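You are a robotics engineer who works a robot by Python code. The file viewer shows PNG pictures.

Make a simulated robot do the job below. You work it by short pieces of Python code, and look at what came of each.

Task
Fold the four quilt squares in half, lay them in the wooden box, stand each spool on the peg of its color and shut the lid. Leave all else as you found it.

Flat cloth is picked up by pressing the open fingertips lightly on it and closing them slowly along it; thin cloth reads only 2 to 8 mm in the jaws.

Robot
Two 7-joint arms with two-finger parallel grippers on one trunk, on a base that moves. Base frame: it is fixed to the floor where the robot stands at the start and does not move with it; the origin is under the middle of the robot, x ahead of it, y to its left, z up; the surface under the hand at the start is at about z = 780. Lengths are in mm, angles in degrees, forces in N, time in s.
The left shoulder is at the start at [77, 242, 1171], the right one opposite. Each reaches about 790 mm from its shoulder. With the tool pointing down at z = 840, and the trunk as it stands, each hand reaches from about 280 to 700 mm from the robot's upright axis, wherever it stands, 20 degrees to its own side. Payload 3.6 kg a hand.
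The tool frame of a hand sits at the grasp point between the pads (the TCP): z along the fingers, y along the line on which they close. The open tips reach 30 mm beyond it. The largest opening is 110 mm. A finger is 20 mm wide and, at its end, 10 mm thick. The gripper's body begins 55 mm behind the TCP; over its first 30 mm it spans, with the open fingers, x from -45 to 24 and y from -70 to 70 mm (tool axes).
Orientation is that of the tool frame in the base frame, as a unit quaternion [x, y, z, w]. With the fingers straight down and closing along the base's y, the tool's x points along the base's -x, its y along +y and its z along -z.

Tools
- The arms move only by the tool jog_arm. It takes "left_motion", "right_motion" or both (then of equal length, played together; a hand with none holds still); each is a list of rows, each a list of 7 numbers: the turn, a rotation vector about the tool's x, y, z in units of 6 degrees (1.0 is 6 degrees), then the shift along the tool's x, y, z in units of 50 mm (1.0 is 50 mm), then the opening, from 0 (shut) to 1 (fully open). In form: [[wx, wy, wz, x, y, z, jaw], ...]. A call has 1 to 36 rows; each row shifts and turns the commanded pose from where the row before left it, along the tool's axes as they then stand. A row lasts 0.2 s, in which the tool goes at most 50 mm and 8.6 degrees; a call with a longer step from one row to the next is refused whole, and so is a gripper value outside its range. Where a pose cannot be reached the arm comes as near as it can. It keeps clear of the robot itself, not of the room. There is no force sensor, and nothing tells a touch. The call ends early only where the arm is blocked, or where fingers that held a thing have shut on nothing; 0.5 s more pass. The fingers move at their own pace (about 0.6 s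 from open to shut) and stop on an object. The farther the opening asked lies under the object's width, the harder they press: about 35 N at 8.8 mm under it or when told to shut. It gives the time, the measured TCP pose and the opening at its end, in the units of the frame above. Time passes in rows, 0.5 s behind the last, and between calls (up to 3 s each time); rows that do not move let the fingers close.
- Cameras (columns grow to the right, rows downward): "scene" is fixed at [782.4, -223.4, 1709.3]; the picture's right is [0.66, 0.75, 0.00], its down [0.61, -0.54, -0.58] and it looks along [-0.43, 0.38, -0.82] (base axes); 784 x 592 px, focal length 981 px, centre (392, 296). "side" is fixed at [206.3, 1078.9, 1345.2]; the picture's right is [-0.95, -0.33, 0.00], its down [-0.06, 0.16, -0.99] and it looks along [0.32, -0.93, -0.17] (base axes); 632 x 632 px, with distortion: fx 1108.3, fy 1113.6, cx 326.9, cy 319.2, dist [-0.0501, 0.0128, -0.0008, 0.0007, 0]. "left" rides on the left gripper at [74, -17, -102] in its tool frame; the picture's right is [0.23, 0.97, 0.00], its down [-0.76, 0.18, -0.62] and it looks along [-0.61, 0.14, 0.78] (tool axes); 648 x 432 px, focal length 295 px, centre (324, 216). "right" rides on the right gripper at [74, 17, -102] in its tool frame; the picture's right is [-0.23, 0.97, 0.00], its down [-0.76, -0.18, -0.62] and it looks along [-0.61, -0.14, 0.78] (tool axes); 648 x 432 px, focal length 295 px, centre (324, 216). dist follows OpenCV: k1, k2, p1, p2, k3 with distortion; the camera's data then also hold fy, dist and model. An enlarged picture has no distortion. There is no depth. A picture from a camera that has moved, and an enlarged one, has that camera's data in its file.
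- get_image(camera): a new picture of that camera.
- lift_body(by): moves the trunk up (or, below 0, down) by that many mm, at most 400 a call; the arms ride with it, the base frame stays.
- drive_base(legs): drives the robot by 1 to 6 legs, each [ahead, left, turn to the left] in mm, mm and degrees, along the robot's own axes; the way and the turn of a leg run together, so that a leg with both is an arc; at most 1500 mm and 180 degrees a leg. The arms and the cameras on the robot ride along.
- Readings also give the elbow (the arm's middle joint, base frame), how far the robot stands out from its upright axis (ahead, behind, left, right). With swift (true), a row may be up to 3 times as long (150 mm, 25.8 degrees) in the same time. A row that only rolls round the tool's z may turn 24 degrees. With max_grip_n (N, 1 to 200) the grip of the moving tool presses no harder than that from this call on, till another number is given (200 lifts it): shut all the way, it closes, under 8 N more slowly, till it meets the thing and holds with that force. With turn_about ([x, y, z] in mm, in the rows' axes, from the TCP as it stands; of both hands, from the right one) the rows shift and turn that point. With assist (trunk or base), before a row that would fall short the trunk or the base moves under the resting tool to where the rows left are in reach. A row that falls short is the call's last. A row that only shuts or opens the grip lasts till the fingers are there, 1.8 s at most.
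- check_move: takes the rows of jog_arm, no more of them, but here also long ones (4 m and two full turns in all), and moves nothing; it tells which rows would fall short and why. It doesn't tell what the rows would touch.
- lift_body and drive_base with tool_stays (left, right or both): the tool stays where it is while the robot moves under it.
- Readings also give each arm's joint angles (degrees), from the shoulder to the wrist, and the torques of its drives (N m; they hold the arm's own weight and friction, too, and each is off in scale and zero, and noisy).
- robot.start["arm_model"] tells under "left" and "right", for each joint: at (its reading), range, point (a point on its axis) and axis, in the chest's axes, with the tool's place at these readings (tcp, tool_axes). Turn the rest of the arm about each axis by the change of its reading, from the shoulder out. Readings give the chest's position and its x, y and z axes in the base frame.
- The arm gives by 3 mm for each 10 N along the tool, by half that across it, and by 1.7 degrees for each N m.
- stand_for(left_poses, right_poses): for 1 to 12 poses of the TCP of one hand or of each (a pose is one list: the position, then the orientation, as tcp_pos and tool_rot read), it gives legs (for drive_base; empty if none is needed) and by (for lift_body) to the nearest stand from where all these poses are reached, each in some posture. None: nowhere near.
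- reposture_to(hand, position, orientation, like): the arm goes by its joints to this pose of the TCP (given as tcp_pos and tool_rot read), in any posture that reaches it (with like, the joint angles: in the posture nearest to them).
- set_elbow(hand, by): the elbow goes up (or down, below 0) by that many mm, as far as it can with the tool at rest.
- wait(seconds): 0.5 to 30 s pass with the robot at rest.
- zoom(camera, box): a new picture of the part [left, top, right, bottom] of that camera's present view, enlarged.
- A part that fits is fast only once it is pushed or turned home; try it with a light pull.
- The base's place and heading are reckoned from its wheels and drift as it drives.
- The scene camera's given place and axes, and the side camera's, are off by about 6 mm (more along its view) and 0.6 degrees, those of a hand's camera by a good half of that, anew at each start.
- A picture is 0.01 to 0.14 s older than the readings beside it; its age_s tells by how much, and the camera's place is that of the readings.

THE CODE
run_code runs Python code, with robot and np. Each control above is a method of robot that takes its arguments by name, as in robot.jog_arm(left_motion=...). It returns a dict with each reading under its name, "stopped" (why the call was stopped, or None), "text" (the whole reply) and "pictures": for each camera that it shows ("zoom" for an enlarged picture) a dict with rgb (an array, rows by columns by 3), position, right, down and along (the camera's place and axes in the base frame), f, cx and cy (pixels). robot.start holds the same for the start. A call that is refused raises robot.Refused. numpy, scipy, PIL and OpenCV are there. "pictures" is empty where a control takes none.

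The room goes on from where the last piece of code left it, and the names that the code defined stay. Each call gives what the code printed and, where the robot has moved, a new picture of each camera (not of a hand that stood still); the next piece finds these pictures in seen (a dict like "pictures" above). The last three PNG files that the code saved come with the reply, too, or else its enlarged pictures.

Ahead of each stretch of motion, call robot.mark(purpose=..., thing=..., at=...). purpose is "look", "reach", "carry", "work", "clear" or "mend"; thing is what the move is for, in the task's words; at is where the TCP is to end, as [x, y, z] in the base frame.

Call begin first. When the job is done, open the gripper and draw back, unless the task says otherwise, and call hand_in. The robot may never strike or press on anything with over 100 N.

Request:
begin()

```text
The code runs in /workdir/runs/start0.
clock: 0.0
left_tcp_pos: [451.0, 259.7, 1187.0]
left_tool_rot: [0.003, 1.0, 0.002, -0.001]
left_opening: 110.0
left_joint angles: [133.7, 50.1, -97.7, 101.0, 163.7, -131.8, 100.5]
left_joint torques: [12.61, -2.96, 6.9, -2.26, -0.14, 0.03, 0.01]
left_elbow: [261.9, 463.0, 1294.2]
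right_tcp_pos: [388.5, -138.7, 1199.5]
right_tool_rot: [-0.004, 1.0, -0.002, -0.001]
right_opening: 110.0
right_joint angles: [132.2, 36.7, -87.5, 109.6, -101.9, 126.6, -148.5]
right_joint torques: [11.49, -0.14, 4.62, -2.68, -0.02, -0.11, -0.01]
right_elbow: [301.1, -404.9, 1318.0]
trunk travel left (down, up): [-288.0, 476.0]
robot x, y, heading: [2.1, 3.3, 0.0]
stands out: [510.0, 270.0, 530.0, 460.0]
chest position: [57.9, 0.0, 1174.3]
chest axes: [[0.9872, 0.0, -0.1593], [0.0, 1.0, -0.0001], [0.1593, 0.0001, 0.9872]]
at 0 s; pictures: scene, right, left, side
```

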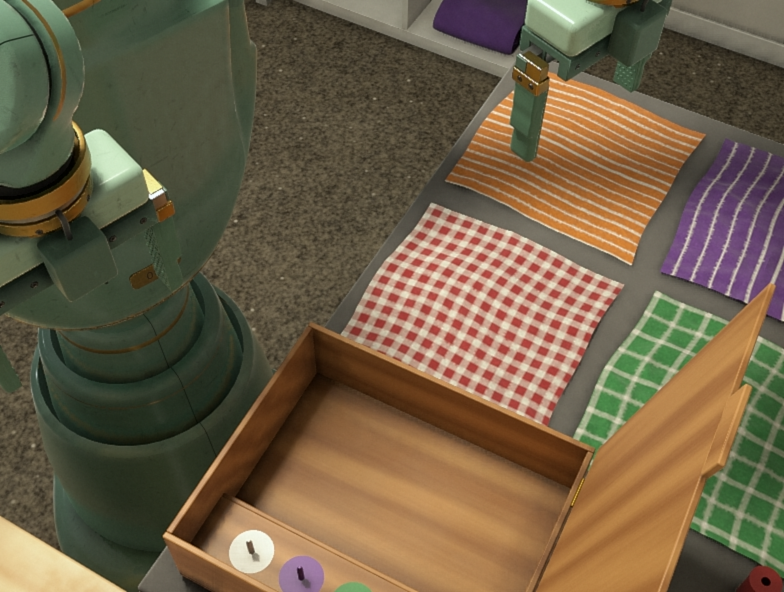

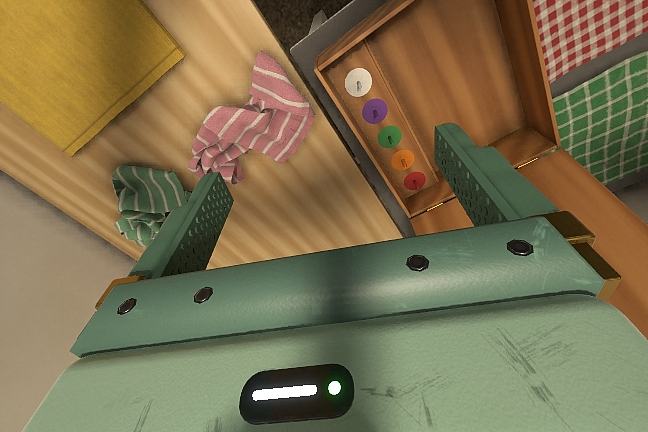

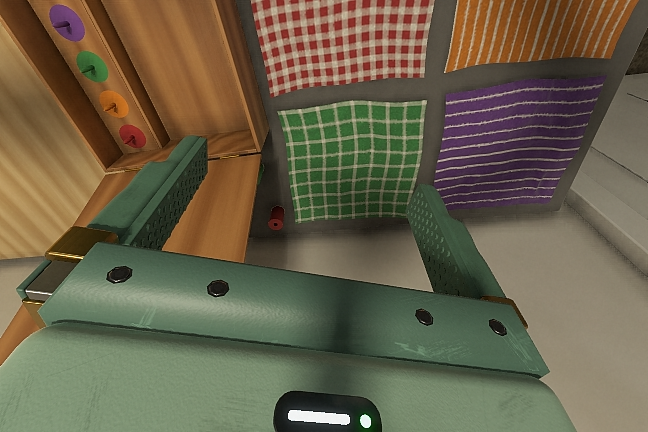

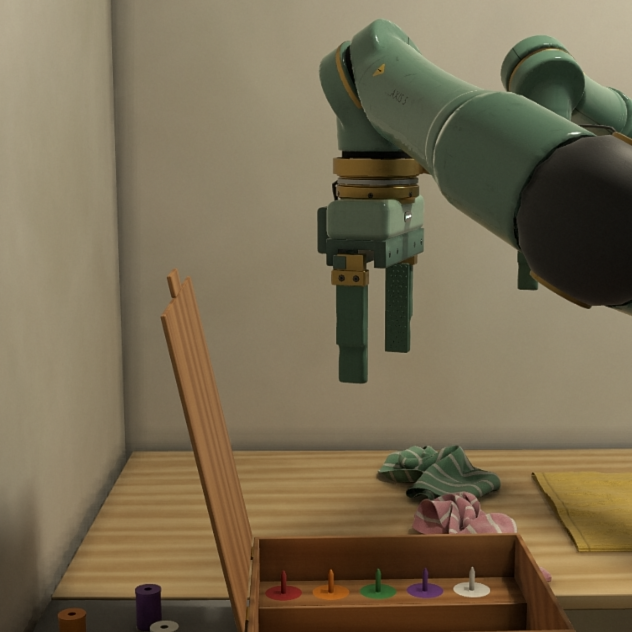

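```python
import json
s=robot.start
for k,v in s.items():
    if k not in('pictures',): print(k, v)
for c,p in s['pictures'].items():
    print(c,{k:v for k,v in p.items() if k!='rgb'}, p['rgb'].shape)
```

```text
stopped None
text clock: 0.0
left_tcp_pos: [451.0, 259.7, 1187.0]
left_tool_rot: [0.003, 1.0, 0.002, -0.001]
left_opening: 110.0
left_joint angles: [133.7, 50.1, -97.7, 101.0, 163.7, -131.8, 100.5]
left_joint torques: [12.61, -2.96, 6.9, -2.26, -0.14, 0.03, 0.01]
left_elbow: [261.9, 463.0, 1294.2]
right_tcp_pos: [388.5, -138.7, 1199.5]
right_tool_rot: [-0.004, 1.0, -0.002, -0.001]
right_opening: 110.0
right_joint angles: [132.2, 36.7, -87.5, 109.6, -101.9, 126.6, -148.5]
right_joint torques: [11.49, -0.14, 4.62, -2.68, -0.02, -0.11, -0.01]
right_elbow: [301.1, -404.9, 1318.0]
trunk travel left (down, up): [-288.0, 476.0]
robot x, y, heading: [2.1, 3.3, 0.0]
stands out: [510.0, 270.0, 530.0, 460.0]
chest position: [57.9, 0.0, 1174.3]
chest axes: [[0.9872, 0.0, -0.1593], [0.0, 1.0, -0.0001], [0.1593, 0.0001, 0.9872]]
clock 0.0
left_tcp_pos [451.0, 259.7, 1187.0]
left_tool_rot [0.003, 1.0, 0.002, -0.001]
left_opening 110.0
left_joint angles [133.7, 50.1, -97.7, 101.0, 163.7, -131.8, 100.5]
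left_joint torques [12.61, -2.96, 6.9, -2.26, -0.14, 0.03, 0.01]
left_elbow [261.9, 463.0, 1294.2]
right_tcp_pos [388.5, -138.7, 1199.5]
right_tool_rot [-0.004, 1.0, -0.002, -0.001]
right_opening 110.0
right_joint angles [132.2, 36.7, -87.5, 109.6, -101.9, 126.6, -148.5]
right_joint torques [11.49, -0.14, 4.62, -2.68, -0.02, -0.11, -0.01]
right_elbow [301.1, -404.9, 1318.0]
trunk travel left (down, up) [-288.0, 476.0]
robot x, y, heading [2.1, 3.3, 0.0]
stands out [510.0, 270.0, 530.0, 460.0]
chest position [57.9, 0.0, 1174.3]
chest axes [[0.9872, 0.0, -0.1593], [0.0, 1.0, -0.0001], [0.1593, 0.0001, 0.9872]]
arm_model {'left': {'at': [133.72, 50.09, -97.66, 101.02, 163.72, -131.79, 100.47], 'range': [[-66.0, 170.0], [-23.0, 147.0], [-147.0, 147.0], [2.0, 144.0], [-164.0, 164.0], [-164.0, 164.0], [-172.0, 172.0]], 'point': [[19.3, 173.6, 0.2], [19.3, 241.6, 0.2], [62.7, 313.4, 41.7], [182.6, 462.4, 151.2], [249.3, 409.8, 197.3], [355.2, 258.9, 263.2], [363.9, 259.1, 208.9]], 'axis': [[0.0, -1.0, -0.0001], [-0.6916, 0.0, 0.7223], [-0.4634, -0.7671, -0.4437], [0.6116, 0.0855, -0.7865], [-0.5409, 0.7708, -0.3367], [-0.9191, 0.1611, 0.3597], [-0.1584, -0.0035, 0.9874]], 'slides': [False, False, False, False, False, False, False], 'tcp': [385.3, 259.5, 75.6], 'tool_axes': [[-0.9874, 0.0065, -0.1584], [0.0059, 1.0, 0.0045], [0.1584, 0.0035, -0.9874]]}, 'right': {'at': [132.18, 36.68, -87.52, 109.6, -101.88, 126.62, -148.52], 'range': [[-66.0, 170.0], [-23.0, 147.0], [-147.0, 147.0], [2.0, 144.0], [-164.0, 164.0], [-164.0, 164.0], [-172.0, 172.0]], 'point': [[19.3, -173.7, 0.2], [19.3, -241.8, 0.2], [74.9, -297.7, 50.6], [216.7, -404.8, 180.9], [254.6, -325.4, 220.9], [291.7, -138.3, 265.4], [300.4, -138.4, 211.1]], 'axis': [[0.0, -1.0, -0.0001], [0.6718, 0.0, -0.7407], [0.594,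 -0.5974, 0.5387], [-0.6904, -0.0348, 0.7226], [0.1898, 0.9552, 0.2273], [-0.3736, 0.7331, -0.5683], [0.1579, -0.0028, -0.9875]], 'slides': [False, False, False, False, False, False, False], 'tcp': [321.7, -138.8, 77.8], 'tool_axes': [[-0.9874, -0.0087, -0.1578], [-0.0081, 1.0, -0.0042], [0.1579, -0.0028, -0.9875]]}}
scene {'position': array([ 782.4, -223.4, 1709.3]), 'right': array([0.6643, 0.7475, 0.    ]), 'down': array([ 0.6103, -0.5423, -0.5774]), 'along': array([-0.4316,  0.3836, -0.8165]), 'f': 981.3, 'cx': 392.0, 'cy': 296.0, 'age_s': 0.074} (592, 784, 3)
right {'position': array([ 315.1, -121.5, 1302.4]), 'right': array([ 0.2197,  0.9756, -0.0035]), 'down': array([ 0.7639, -0.1699,  0.6227]), 'along': array([ 0.6068, -0.1394, -0.7825]), 'f': 295.0, 'cx': 324.0, 'cy': 216.0, 'age_s': 0.037} (432, 648, 3)
left {'position': array([ 377.2,  243.3, 1289.2]), 'right': array([-0.2199,  0.9755,  0.0033]), 'down': array([0.7635, 0.17  , 0.623 ]), 'along': array([ 0.6072,  0.1396, -0.7822]), 'f': 295.0, 'cx': 324.0, 'cy': 216.0, 'age_s': 0.03} (432, 648, 3)
side {'position': array([ 206.3, 1078.9, 1345.2]), 'right': array([-0.9455, -0.3255,  0.    ]), 'down': array([-0.0553,  0.1607, -0.9854]), 'along': array([ 0.3208, -0.9318, -0.17  ]), 'f': 1108.3, 'cx': 326.9, 'cy': 319.2, 'fy': 1113.6, 'dist': array([-0.0501,  0.0128, -0.0008,  0.0007,  0.    ]), 'model': 'radial', 'age_s': 0.061} (632, 632, 3)
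at 0 s; pictures: none, as the robot has not moved
```

```python
from PIL import Image
import cv2
from scipy.spatial.transform import Rotation as Rot
def sv(p,name,scale=1):
    im=Image.fromarray(p['rgb'] if isinstance(p,dict) else p)
    if scale!=1: im=im.resize((int(im.width*scale),int(im.height*scale)),Image.LANCZOS)
    im.save(name)
def zoom(cam,box,name=None):
    r=robot.zoom(camera=cam,box=box); p=r['pictures']['zoom']
    if name: sv(p,name)
    return p
z1=zoom('side',[0,470,320,632],'a.png')
z2=zoom('left',[200,80,340,260],'b.png')
z3=zoom('scene',[584,400,784,592],'c.png')
for z in (z1,z2,z3): print({k:v for k,v in z.items() if k!='rgb'}, z['rgb'].shape)
```

```text
{'position': array([ 206.3, 1078.9, 1345.2]), 'right': array([-0.9455, -0.3255,  0.    ]), 'down': array([-0.0553,  0.1607, -0.9854]), 'along': array([ 0.3208, -0.9318, -0.17  ]), 'f': 2167.8, 'cx': 645.4, 'cy': -18.7, 'age_s': 0.061} (632, 632, 3)
{'position': array([ 377.2,  243.3, 1289.2]), 'right': array([-0.2199,  0.9755,  0.0033]), 'down': array([0.7635, 0.17  , 0.623 ]), 'along': array([ 0.6072,  0.1396, -0.7822]), 'f': 708.0, 'cx': 453.6, 'cy': 326.4, 'age_s': 0.03} (432, 648, 3)
{'position': array([ 782.4, -223.4, 1709.3]), 'right': array([0.6643, 0.7475, 0.    ]), 'down': array([ 0.6103, -0.5423, -0.5774]), 'along': array([-0.4316,  0.3836, -0.8165]), 'f': 3025.6, 'cx': -424.7, 'cy': -320.7, 'age_s': 0.074} (592, 784, 3)
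at 0 s; pictures: a.png, b.png, c.png
```

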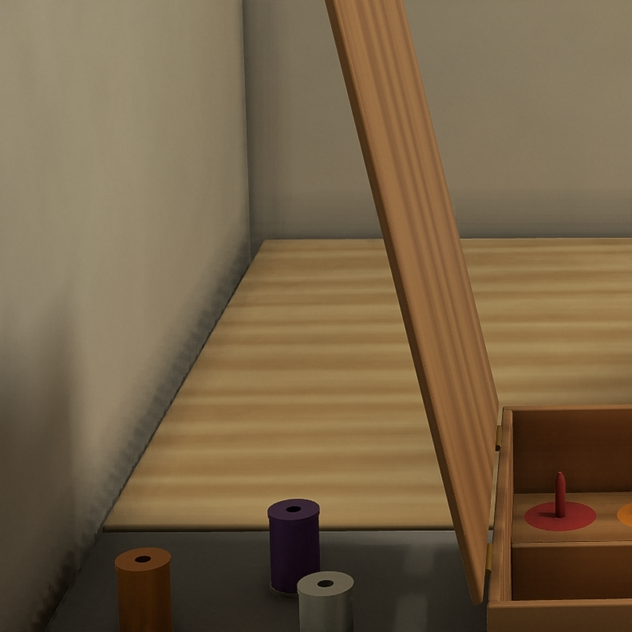

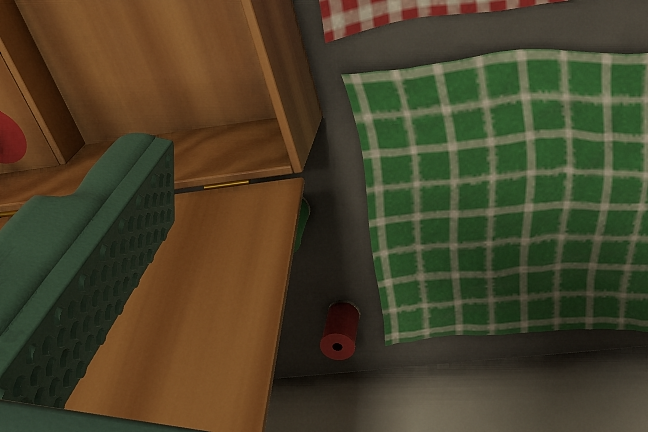

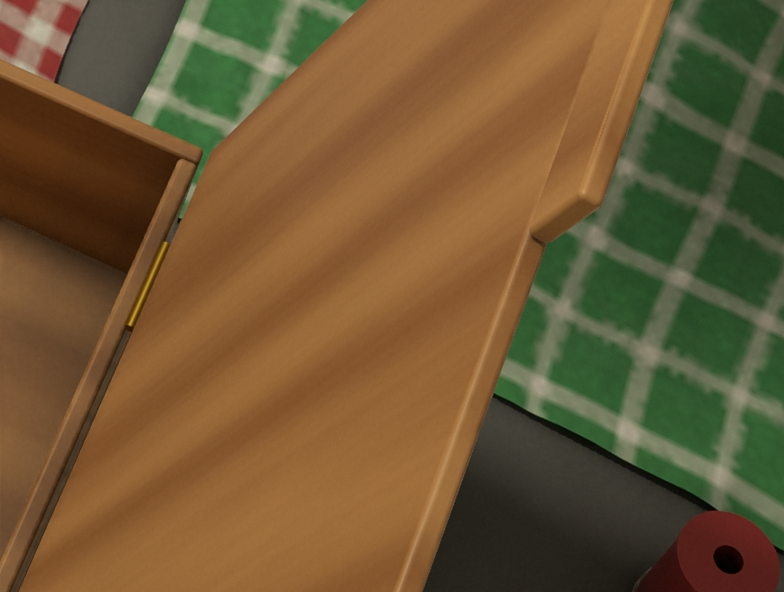

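```python
def ray(p,u,v):
    if 'dist' in p and p.get('dist') is not None:
        K=np.array([[p['f'],0,p['cx']],[0,p.get('fy',p['f']),p['cy']],[0,0,1]])
        x,y=cv2.undistortPoints(np.array([[[u,v]]],float),K,np.array(p['dist'],float))[0,0]
    else:
        x=(u-p['cx'])/p['f']; y=(v-p['cy'])/p['f']
    d=np.array(p['along'])+x*np.array(p['right'])+y*np.array(p['down'])
    return np.array(p['position'],float),d/np.linalg.norm(d)
def bp(p,u,v,z):
    o,d=ray(p,u,v); return o+d*(z-o[2])/d[2]
def proj(p,X):
    X=np.array(X,float)-p['position']
    w=X@p['along']; x=X@p['right']/w; y=X@p['down']/w
    if 'dist' in p and p.get('dist') is not None:
        k1,k2,p1,p2,k3=p['dist']; r2=x*x+y*y; s=1+k1*r2+k2*r2*r2+k3*r2**3
        x,y=x*s+2*p1*x*y+p2*(r2+2*x*x), y*s+p1*(r2+2*y*y)+2*p2*x*y
    return np.array([p['cx']+p['f']*x,p['cy']+p.get('fy',p['f'])*y])
def tri(*obs):
    A=np.zeros((3,3));b=np.zeros(3);rs=[]
    for p,u,v in obs:
        o,d=ray(p,u,v);M=np.eye(3)-np.outer(d,d);A+=M;b+=M@o;rs.append((o,M))
    X=np.linalg.solve(A,b)
    return X,[round(float(np.linalg.norm(M@(X-o))),1) for o,M in rs]
np.set_printoptions(precision=1,suppress=True)
P0=robot.start['pictures']
S,L,R_,D=P0['scene'],P0['left'],P0['right'],P0['side']
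for n,pts in dict(orange=[(446,181),(633,264),(705,134),(545,72)],red=[(431,205),(624,285),(548,424),(343,333)],purple=[(662,272),(727,141)],green=[(656,292),(577,435),(690,528),(784,562)]).items():
    print(n,[bp(S,u,v,782) for u,v in pts])
for n,pts in dict(green=[(279,111),(427,100),(406,215),(297,222)],purple=[(446,93),(606,78),(552,204),(436,207)],red=[(272,97),(424,77)],orange=[(444,72),(612,57)]).items():
    print('L',n,[bp(L,u,v,782) for u,v in pts])
print('table',[bp(S,u,v,780) for u,v in [(512,68),(140,588),(784,143)]],[bp(L,u,v,780) for u,v in [(562,208),(255,238),(635,20)]])
# box corners
print('far-left rim (near robot, left)',tri((S,313,324),(D,519,535)) )
print('near right rim', tri((S,166,537),(R_,316,68),(D,519,535)))
print('white peg base',tri((S,252,552),(R_,358,82),(D,472,590)))
print('purple peg base',tri((S,301,578),(R_,374,111),(D,425,591),(L,67,23)))
print('green peg base',tri((R_,389,137),(D,378,592),(L,92,66)))
print('orange peg base',tri((R_,403,160),(D,331,592),(L,113,103)))
print('red peg base',tri((R_,414,181),(D,283,593),(L,132,136)))
print('hinge corner left',tri((S,594,450),(R_,556,147),(L,265,151)))
print('lid tip left',tri((S,773,286),(D,164,317)))
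print('red spool',tri((z2,337,347),(z3,728,559)))
```

```text
orange [array([204.6, 381.3, 782. ]), array([447.2, 456.5, 782. ]), array([370.3, 691.5, 782. ]), array([149.5, 621.6, 782. ])]
red [array([221.1, 340.1, 782. ]), array([460.3, 425. , 782. ]), array([526.2, 225.5, 782. ]), array([293.7, 137. , 782. ])]
purple [array([477.6, 472.9, 782. ]), array([397.3, 702.8, 782. ])]
green [array([491.5, 445.1, 782. ]), array([555.4, 238.8, 782. ]), array([699.1, 246. , 782. ]), array([781.6, 286.7, 782. ])]
L green [array([563.5, 208.1, 782. ]), array([491. , 447.6, 782. ]), array([729.1, 508.9, 782. ]), array([800.7, 278.7, 782. ])]
L purple [array([473.7, 473.4, 782. ]), array([396.1, 713.6, 782. ]), array([633.1, 801.9, 782. ]), array([694.5, 563.3, 782. ])]
L red [array([543. , 193.8, 782. ]), array([458.8, 427.5, 782. ])]
L orange [array([445. , 455.3, 782. ]), array([368.6, 698.4, 782. ])]
table [array([112.1, 595.1, 780. ]), array([ 386.9, -194.9,  780. ]), array([448. , 757.4, 780. ])] [array([638.7, 832.8, 780. ]), array([871.9, 190.8, 780. ]), array([320.9, 693.8, 780. ])]
far-left rim (near robot, left) (array([361.6,  54.3, 958.4]), [0.7, 0.7])
near right rim (array([ 399.2, -154.8,  876.4]), [4.9, 2.0, 5.6])
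white peg base (array([ 442.1, -100. ,  825.6]), [4.5, 1.1, 5.2])
purple peg base (array([492.5, -80.3, 824.1]), [3.4, 0.2, 5.7, 3.2])
green peg base (array([540. , -59.5, 826.7]), [1.5, 3.1, 3.3])
orange peg base (array([588.5, -39.5, 828.4]), [1.1, 2.0, 2.4])
red peg base (array([639.2, -21.3, 827. ]), [1.3, 1.6, 2.5])
hinge corner left (array([599.2, 198. , 862.4]), [2.7, 3.3, 2.9])
lid tip left (array([ 661. ,  216. , 1181.6]), [5.1, 5.1])
red spool (array([781.1, 234.1, 826. ]), [0.8, 0.8])
at 0 s; pictures: none, as the robot has not moved
```

```python
for n,(u,v) in dict(orange=(143,559),purple=(293,509),white=(325,583)).items():
    print(n,[bp(z1,u,v,z) for z in (820,826,832)])
print('purple base',bp(z1,294,592,780))
za=zoom('scene',[140,300,420,592],'a.png')
zb=zoom('side',[140,250,420,632],'b.png')
zc=zoom('right',[280,0,580,230],'c.png')
```

```text
orange [array([843.9,  91.2, 820. ]), array([836.6, 102.5, 826. ]), array([829.3, 113.8, 832. ])]
purple [array([797.1,   2.8, 820. ]), array([790.3,  15.1, 826. ]), array([783.6,  27.4, 832. ])]
white [array([733.5,  85.3, 820. ]), array([727.5,  96.6, 826. ]), array([721.5, 108. , 832. ])]
purple base [785.2  26.1 780. ]
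at 0 s; pictures: a.png, b.png, c.png
```

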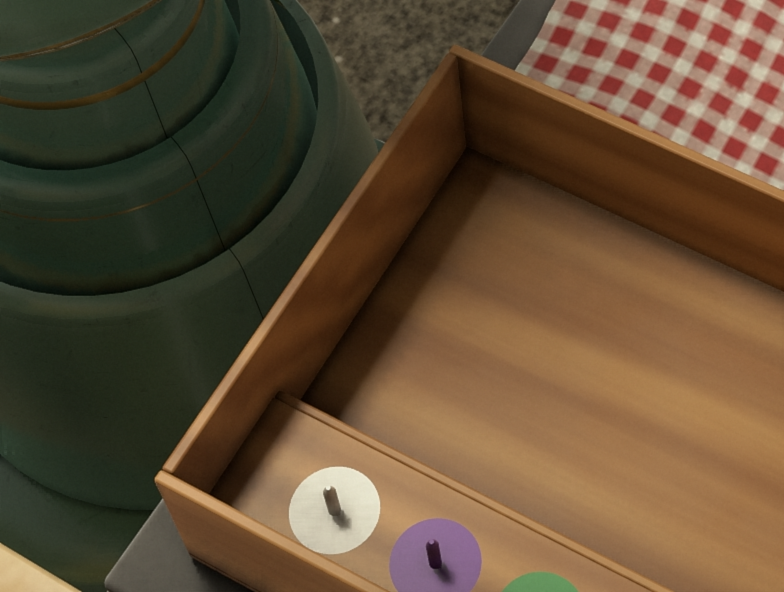

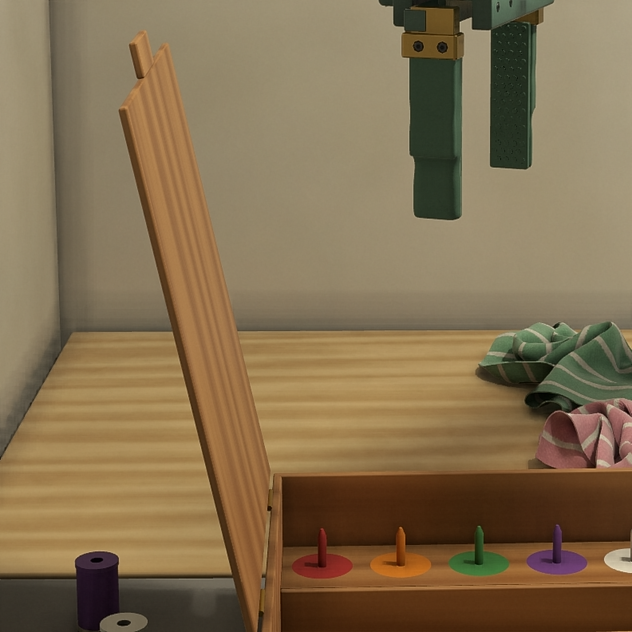

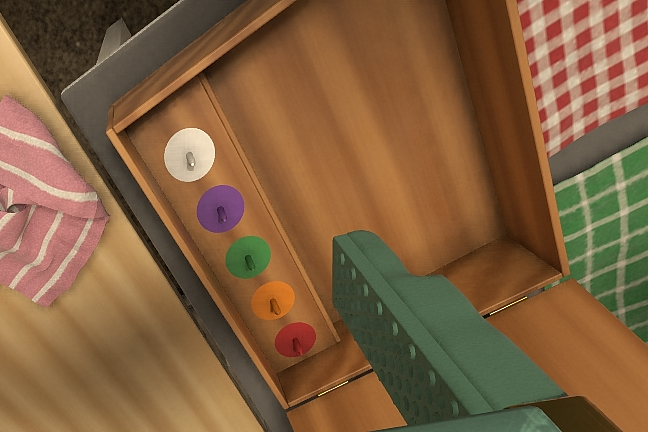

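```python
print('near right rim', tri((za,157,476),(zc,107,131)), tri((za,157,476),(zc,107,131),(D,520,534)))
print('white', tri((za,335,510),(zc,190,155)))
print('purple', tri((za,435,563),(zc,220,209),(zb,557,562)))
print('green', tri((zc,248,257),(zb,479,563),(L,92,66)))
print('orange', tri((zc,273,300),(zb,401,565),(L,113,103)))
print('red', tri((zc,296,340),(zb,322,566),(L,132,136)))
print('far left rim', tri((z3,203,152),(zc,569,274),(z2,303,172)))
print('far right rim', tri((zc,287,409),(zb,273,473)))
for z in (862,868,874):
    print(z,[bp(za,157,476,z),bp(za,455,45,z),bp(z3,203,152,z),bp(zc,569,274,z),bp(zc,287,409,z),bp(zc,107,131,z)])
def topview(p,z,x0,x1,y0,y1,s=1.0,th=0):
    # image up = +a, left = +b
    H=int((x1-x0)*s);W=int((y1-y0)*s)
    a=x1-np.arange(H)/s; b=y1-np.arange(W)/s
    A,B=np.meshgrid(a,b,indexing='ij')
    c,sn=np.cos(np.radians(th)),np.sin(np.radians(th))
    X=np.stack([A*c-B*sn,A*sn+B*c,np.full_like(A,z)],-1)-p['position']
    w=X@p['along'];u=p['cx']+p['f']*(X@p['right'])/w;v=p['cy']+p.get('fy',p['f'])*(X@p['down'])/w
    u[w<=0]=-1
    return cv2.remap(p['rgb'],u.astype('f4'),v.astype('f4'),cv2.INTER_CUBIC)
def grid(im,x0,x1,y0,y1,s,step=50):
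    im=im.copy()
    for a in np.arange(np.ceil(x0/step)*step,x1,step):
        r=int(round((x1-a)*s)); im[r:r+1,::3]=(0,255,255); cv2.putText(im,str(int(a)),(2,r-2),0,0.4,(255,255,0),1)
    for b in np.arange(np.ceil(y0/step)*step,y1,step):
        r=int(round((y1-b)*s)); im[::3,r:r+1]=(0,255,255); cv2.putText(im,str(int(b)),(r+2,12),0,0.4,(255,255,0),1)
    return im
args=(250,950,-400,700,1.0)
sv(grid(topview(S,782,*args,th=20),*args),'a.png')
sv(grid(topview(L,782,*args,th=20),*args),'b.png')
sv(grid(topview(R_,782,*args,th=20),*args),'c.png')
```

```text
near right rim (array([ 401.5, -155.4,  875.8]), [0.0, 0.0]) (array([ 398.7, -156. ,  878.4]), [3.6, 2.4, 5.7])
white (array([444.8, -98.4, 821. ]), [0.4, 0.4])
purple (array([492. , -80.8, 826.1]), [4.4, 1.2, 4.7])
green (array([539.5, -58.7, 828. ]), [1.5, 2.9, 3.4])
orange (array([588.5, -39.6, 827.9]), [1.0, 2.0, 2.4])
red (array([638.3, -20. , 828.4]), [0.9, 1.6, 2.1])
far left rim (array([597.9, 196.5, 868.7]), [1.1, 2.8, 2.4])
far right rim (array([681.2, -43. , 881.1]), [0.8, 0.8])
862 [array([ 395.1, -154.3,  862. ]), array([303.6,  89.8, 862. ]), array([597. , 200.8, 862. ]), array([598.8, 200.7, 862. ]), array([696.7, -39.6, 862. ]), array([ 404.3, -156.5,  862. ])]
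868 [array([ 397.9, -154.8,  868. ]), array([307. ,  87.5, 868. ]), array([598.3, 197.8, 868. ]), array([595. , 196.4, 868. ]), array([691.5, -40.7, 868. ]), array([ 403.1, -156. ,  868. ])]
874 [array([ 400.6, -155.3,  874. ]), array([310.4,  85.3, 874. ]), array([599.6, 194.8, 874. ]), array([591.1, 192. , 874. ]), array([686.3, -41.8, 874. ]), array([ 401.9, -155.5,  874. ])]
at 0 s; pictures: a.png, b.png, c.png
```

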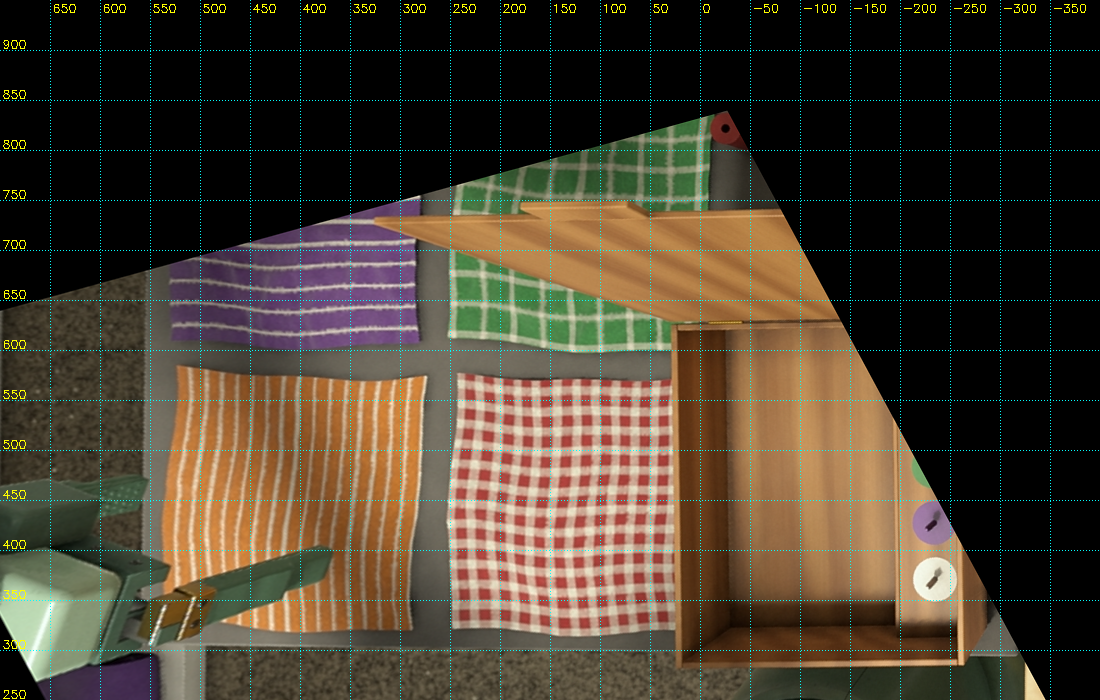

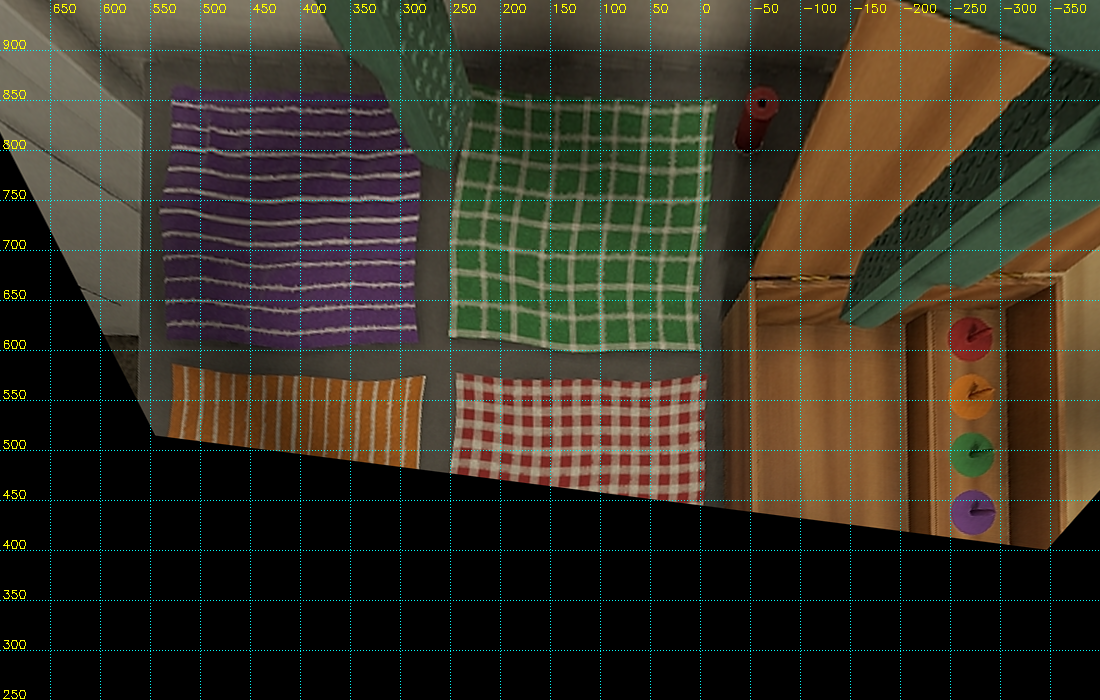

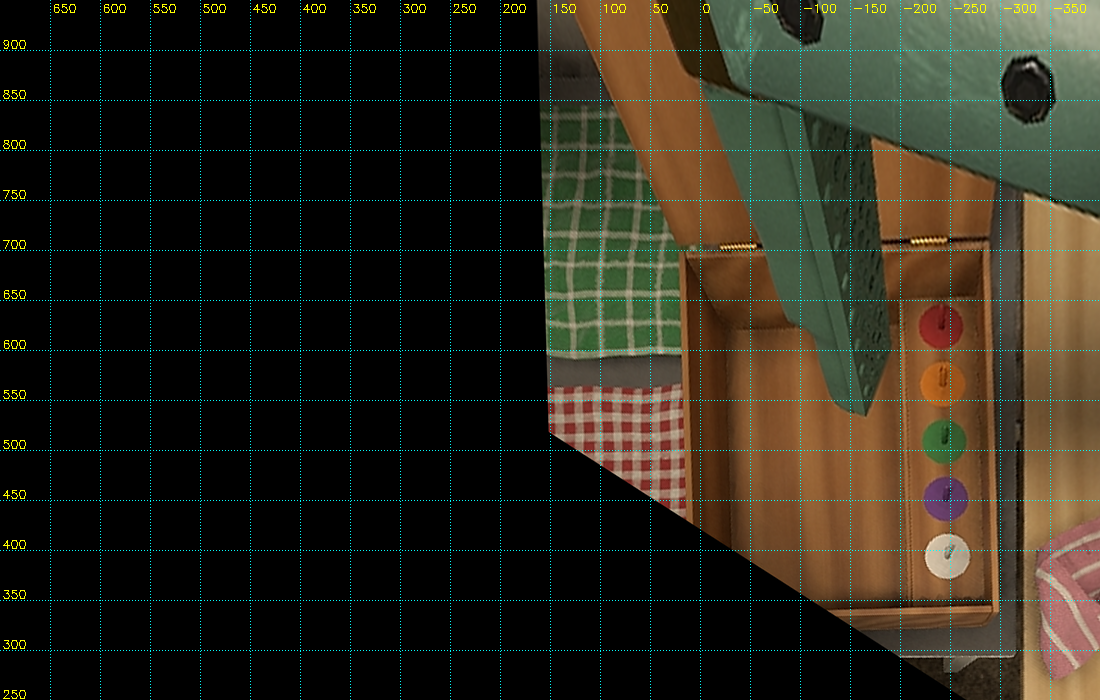

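```python
TH=20.0
def Rz(d): return Rot.from_euler('z',d,degrees=True).as_matrix()
RT=Rz(TH)
def T2B(p): return RT@np.array(p,float)
def B2T(p): return RT.T@np.array(p,float)
im=cv2.resize(S['rgb'],None,fx=1.5,fy=1.5,interpolation=cv2.INTER_CUBIC)
for z,r,c in [(780,150,(255,0,0)),(600,130,(255,255,0)),(400,160,(0,255,255)),(200,270,(255,0,255)),(1000,170,(0,255,0))]:
    pts=np.array([proj(S,[2+r*np.cos(t),3+r*np.sin(t),z])*1.5 for t in np.linspace(0,6.283,90)]).astype(np.int32)
    cv2.polylines(im,[pts],True,c,1)
for z in range(0,1300,100):
    q=(proj(S,[2,3,z])*1.5).astype(int); cv2.circle(im,tuple(map(int,q)),3,(255,255,255),-1); cv2.putText(im,str(z),(int(q[0])+4,int(q[1])),0,0.4,(255,255,255),1)
sv(im[:,:700],'a.png')
DOWN=np.array([[-1,0,0],[0,1,0],[0,0,-1.]])
def pose(pT,RTm): 
    return list(map(float,T2B(pT)))+list(map(float,Rot.from_matrix(RT@RTm).as_quat()))
for a in (600,700,750,800,850,900):
    r=robot.stand_for(left_poses=[pose([a,220,810],DOWN)],right_poses=[pose([a,20,810],DOWN)])
    print(a,r['text'])
r=robot.check_move(left_motion=[[0,0,0,-6,0,7,1]])
print(r)
```

```text
600 legs: [[75.0, 75.0, 0.0], [0.0, 0.0, 15.0]]
by: -100.0
700 legs: [[150.0, 225.0, 0.0], [0.0, 0.0, 15.0]]
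by: 0.0
750 legs: [[150.0, 225.0, 0.0], [0.0, 0.0, 15.0]]
by: 0.0
800 legs: [[150.0, 225.0, 0.0], [0.0, 0.0, 15.0]]
by: 0.0
850 legs: None
by: None
900 legs: None
by: None
{'stopped': None, 'text': 'left hand would fall short: row 1 (row 1: the arm is stretched; short by 113.0 mm and 0.0 degrees; the last pose is in reach with the trunk moved by -200.0 mm; with assist the robot looks for a place from which the rows are in reach)', 'left hand would fall short': 'row 1 (row 1: the arm is stretched; short by 113.0 mm and 0.0 degrees; the last pose is in reach with the trunk moved by -200.0 mm; with assist the robot looks for a place from which the rows are in reach)', 'pictures': {}}
at 0 s; pictures: scene, side, a.png
```

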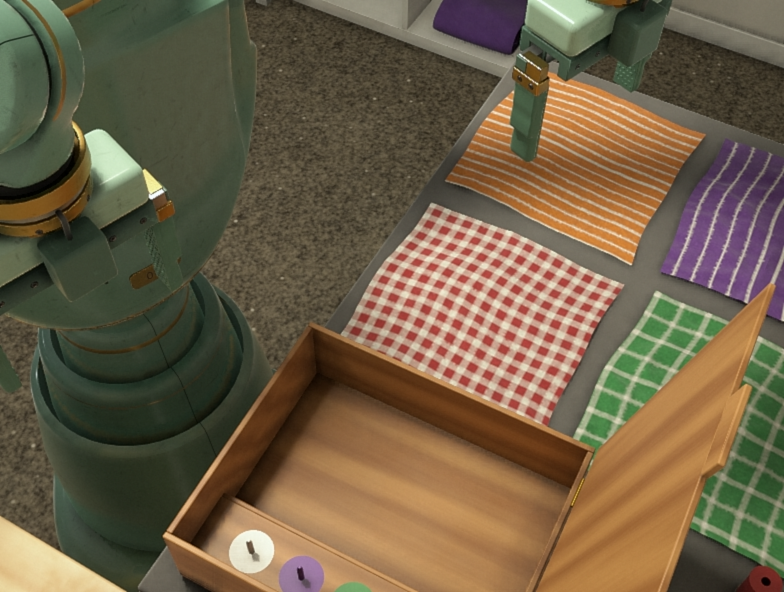

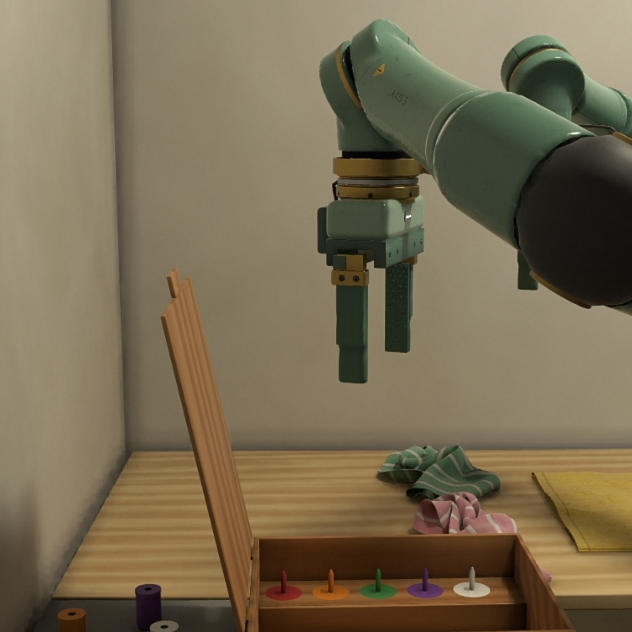

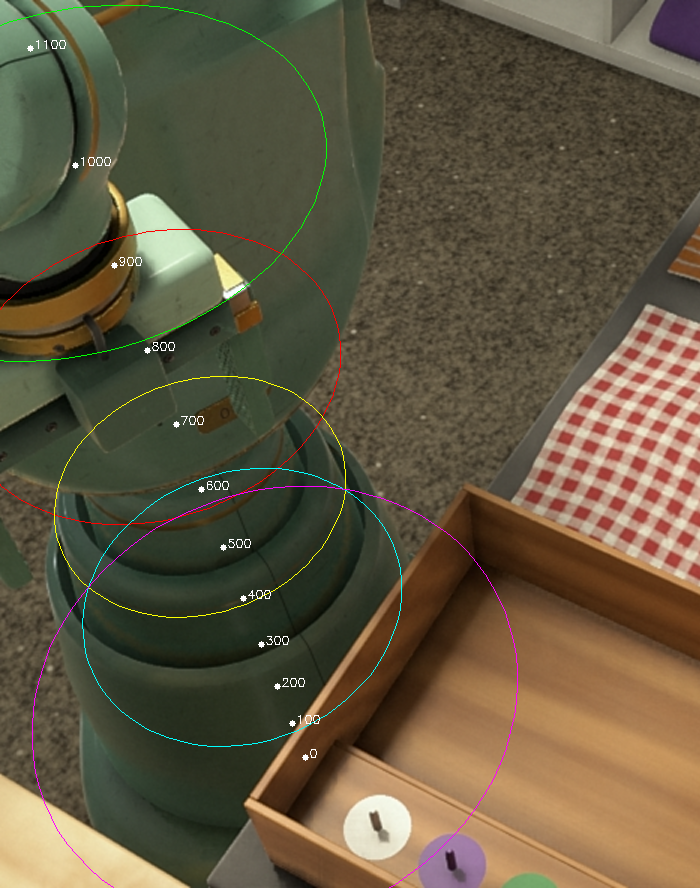

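```python
def bpy(p,u,v,y):
    o,d=ray(p,u,v); return o+d*(y-o[1])/d[1]
for u,v in [(215,413),(230,497),(250,545),(270,560),(290,610),(300,630),(325,680),(220,470)]:
    print((u,v),bpy(S,u/1.5,v/1.5,3))
zs=zoom('scene',[0,0,320,330],'a.png')
for a,b in [(800,120),(820,120),(840,120),(800,400),(830,400),(730,400),(730,120),(450,400),(450,120)]:
    r=robot.stand_for(left_poses=[pose([a,b+100,810],DOWN)],right_poses=[pose([a,b-100,810],DOWN)])
    print(a,b,r['text'].replace('\n',' '), B2T(list(r['legs'][0][:2])+[0]) if r.get('legs') else None)
```

```text
(215, 413) [107.6   3.  823.6]
(230, 497) [ 72.9   3.  669.3]
(250, 545) [ 79.8   3.  600.1]
(270, 560) [117.2   3.  621.3]
(290, 610) [124.5   3.  542.8]
(300, 630) [132.7   3.  516.5]
(325, 680) [154.3   3.  447.4]
(220, 470) [ 72.4   3.  709.2]
800 120 legs: [[150.0, 225.0, 0.0], [0.0, 0.0, 15.0]] by: 0.0 [217.9 160.1   0. ]
820 120 legs: None by: None None
840 120 legs: None by: None None
800 400 legs: [[300.0, 900.0, 0.0]] by: 0.0 [589.7 743.1   0. ]
830 400 legs: [[300.0, 900.0, 0.0]] by: 0.0 [589.7 743.1   0. ]
730 400 legs: [[300.0, 900.0, 0.0]] by: 0.0 [589.7 743.1   0. ]
730 120 legs: [[150.0, 225.0, 0.0], [0.0, 0.0, 15.0]] by: 0.0 [217.9 160.1   0. ]
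450 400 legs: [[0.0, 300.0, 0.0]] by: 0.0 [102.6 281.9   0. ]
450 120 legs: [[75.0, 75.0, 0.0]] by: 0.0 [96.1 44.8  0. ]
at 0 s; pictures: scene, side, a.png
```

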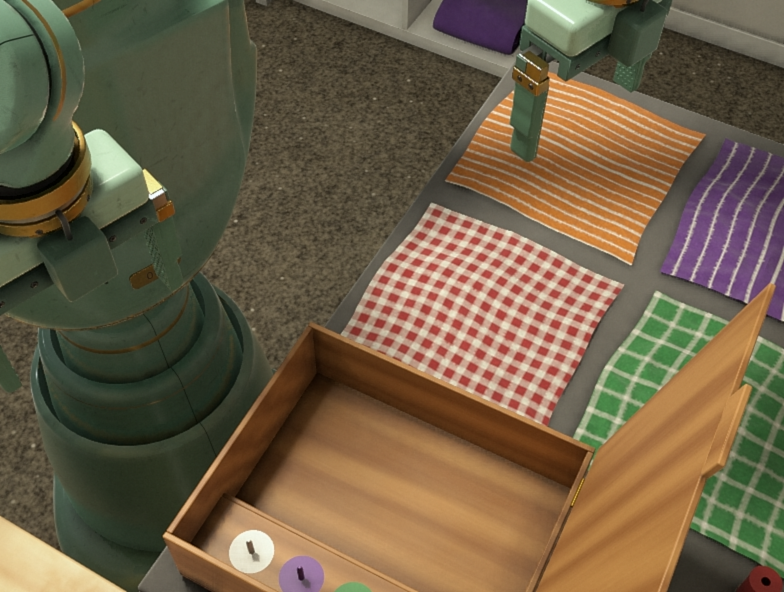

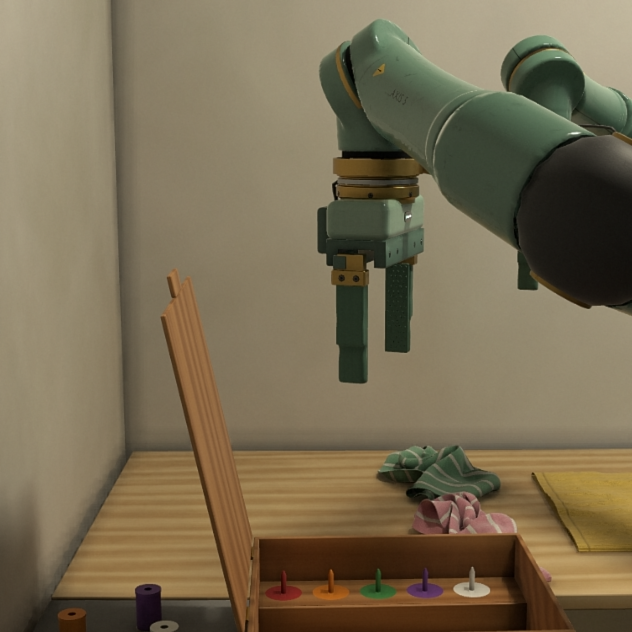

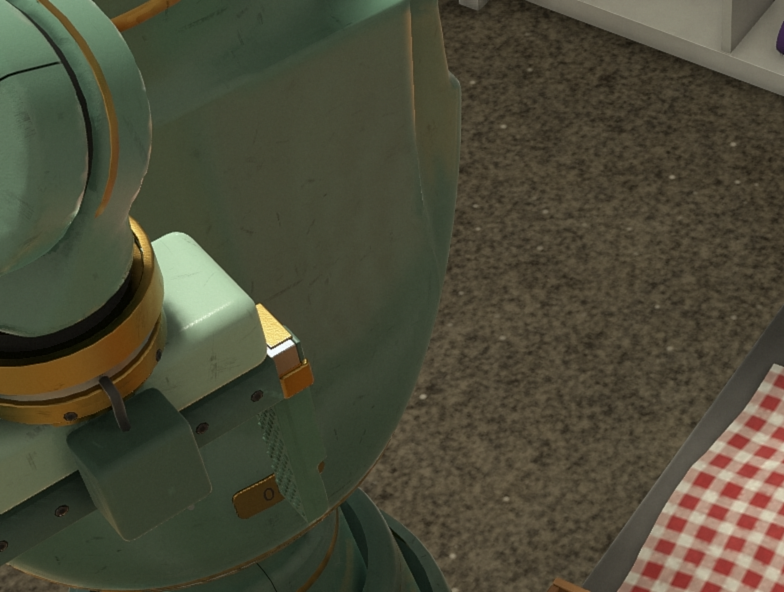

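```python
from scipy.optimize import least_squares
AM=robot.start['arm_model']
class Arm:
    def __init__(s,h):
        m=AM[h]; s.h=h; s.q0=np.array(m['at']); s.rng=np.array(m['range']); s.pt=np.array(m['point']); s.ax=np.array(m['axis']); s.ax/=np.linalg.norm(s.ax,axis=1)[:,None]
        s.tcp=np.array(m['tcp']); s.R0=Rot.from_matrix(np.array(m['tool_axes']).T).as_matrix()
        s.K=[np.array([[0,-a[2],a[1]],[a[2],0,-a[0]],[-a[1],a[0],0]]) for a in s.ax]
    def fk(s,q):
        R=np.eye(3);t=np.zeros(3);pts=[];axs=[]
        for i in range(7):
            pts.append(R@s.pt[i]+t);axs.append(R@s.ax[i])
            th=np.radians(q[i]-s.q0[i]);K=s.K[i];Ri=np.eye(3)+np.sin(th)*K+(1-np.cos(th))*K@K
            t=t+R@(s.pt[i]-Ri@s.pt[i]);R=R@Ri
        return R@s.tcp+t,R@s.R0,np.array(pts),np.array(axs)
ARM={'left':Arm('left'),'right':Arm('right')}
for h in ARM:
    A=ARM[h]
    for q in ([0,0,0,0,0,0,0],[0,0,0,90,0,0,0],[0,0,0,90,0,90,0]):
        p,R,pts,axs=A.fk(np.array(q,float)); print(h,q,p,'\n',np.round(R.T,2).tolist(),'\n',pts.round(0).tolist(),'\n',axs.round(2).tolist())
zh=zoom('side',[290,10,560,400],'a.png')
zh2=zoom('scene',[480,0,700,170],'b.png')
```

```text
left [0, 0, 0, 0, 0, 0, 0] [  19.8  241.7 -789.7] 
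 [[-1.0, -0.0, -0.0], [-0.0, 1.0, 0.0], [0.0, 0.0, -1.0]] 
 [[19.0, 174.0, 0.0], [19.0, 242.0, 0.0], [19.0, 242.0, -93.0], [49.0, 242.0, -312.0], [20.0, 242.0, -404.0], [20.0, 242.0, -600.0], [20.0, 242.0, -655.0]] 
 [[0.0, -1.0, -0.0], [1.0, 0.0, 0.0], [-0.0, -0.0, 1.0], [0.0, -1.0, -0.0], [-0.0, -0.0, 1.0], [-0.0, -0.87, 0.5], [-0.0, -0.0, 1.0]]
left [0, 0, 0, 90, 0, 0, 0] [ 526.6  241.6 -340.6] 
 [[0.0, 0.0, -1.0], [-0.0, 1.0, 0.0], [1.0, 0.0, 0.0]] 
 [[19.0, 174.0, 0.0], [19.0, 242.0, 0.0], [19.0, 242.0, -93.0], [49.0, 242.0, -312.0], [141.0, 242.0, -341.0], [337.0, 242.0, -341.0], [392.0, 242.0, -341.0]] 
 [[0.0, -1.0, -0.0], [1.0, 0.0, 0.0], [-0.0, -0.0, 1.0], [0.0, -1.0, -0.0], [-1.0, -0.0, -0.0], [-0.5, -0.87, -0.0], [-1.0, -0.0, -0.0]]
left [0, 0, 0, 90, 0, 90, 0] [ 383.9  323.9 -176.2] 
 [[0.87, -0.5, 0.0], [0.43, 0.75, -0.5], [0.25, 0.43, 0.87]] 
 [[19.0, 174.0, 0.0], [19.0, 242.0, 0.0], [19.0, 242.0, -93.0], [49.0, 242.0, -312.0], [141.0, 242.0, -341.0], [337.0, 242.0, -341.0], [350.0, 266.0, -293.0]] 
 [[0.0, -1.0, -0.0], [1.0, 0.0, 0.0], [-0.0, -0.0, 1.0], [0.0, -1.0, -0.0], [-1.0, -0.0, -0.0], [-0.5, -0.87, -0.0], [-0.25, -0.43, -0.87]]
right [0, 0, 0, 0, 0, 0, 0] [  19.5 -241.8 -789.8] 
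 [[-1.0, 0.0, -0.0], [0.0, 1.0, 0.0], [0.0, 0.0, -1.0]] 
 [[19.0, -174.0, 0.0], [19.0, -242.0, 0.0], [19.0, -242.0, -93.0], [49.0, -242.0, -312.0], [19.0, -242.0, -404.0], [19.0, -242.0, -600.0], [19.0, -242.0, -655.0]] 
 [[0.0, -1.0, -0.0], [-1.0, -0.0, -0.0], [0.0, 0.0, -1.0], [-0.0, -1.0, -0.0], [0.0, 0.0, -1.0], [0.0, -0.87, -0.5], [0.0, 0.0, -1.0]]
right [0, 0, 0, 90, 0, 0, 0] [ 526.6 -241.9 -340.9] 
 [[0.0, 0.0, -1.0], [0.0, 1.0, 0.0], [1.0, -0.0, 0.0]] 
 [[19.0, -174.0, 0.0], [19.0, -242.0, 0.0], [19.0, -242.0, -93.0], [49.0, -242.0, -312.0], [141.0, -242.0, -341.0], [337.0, -242.0, -341.0], [392.0, -242.0, -341.0]] 
 [[0.0, -1.0, -0.0], [-1.0, -0.0, -0.0], [0.0, 0.0, -1.0], [-0.0, -1.0, -0.0], [1.0, -0.0, 0.0], [0.5, -0.87, 0.0], [1.0, -0.0, 0.0]]
right [0, 0, 0, 90, 0, 90, 0] [ 384.1 -324.1 -176.4] 
 [[0.87, 0.5, 0.0], [-0.43, 0.75, 0.5], [0.25, -0.43, 0.87]] 
 [[19.0, -174.0, 0.0], [19.0, -242.0, 0.0], [19.0, -242.0, -93.0], [49.0, -242.0, -312.0], [141.0, -242.0, -341.0], [337.0, -242.0, -341.0], [350.0, -266.0, -293.0]] 
 [[0.0, -1.0, -0.0], [-1.0, -0.0, -0.0], [0.0, 0.0, -1.0], [-0.0, -1.0, -0.0], [1.0, -0.0, 0.0], [0.5, -0.87, 0.0], [0.25, -0.43, 0.87]]
at 0 s; pictures: a.png, b.png
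```

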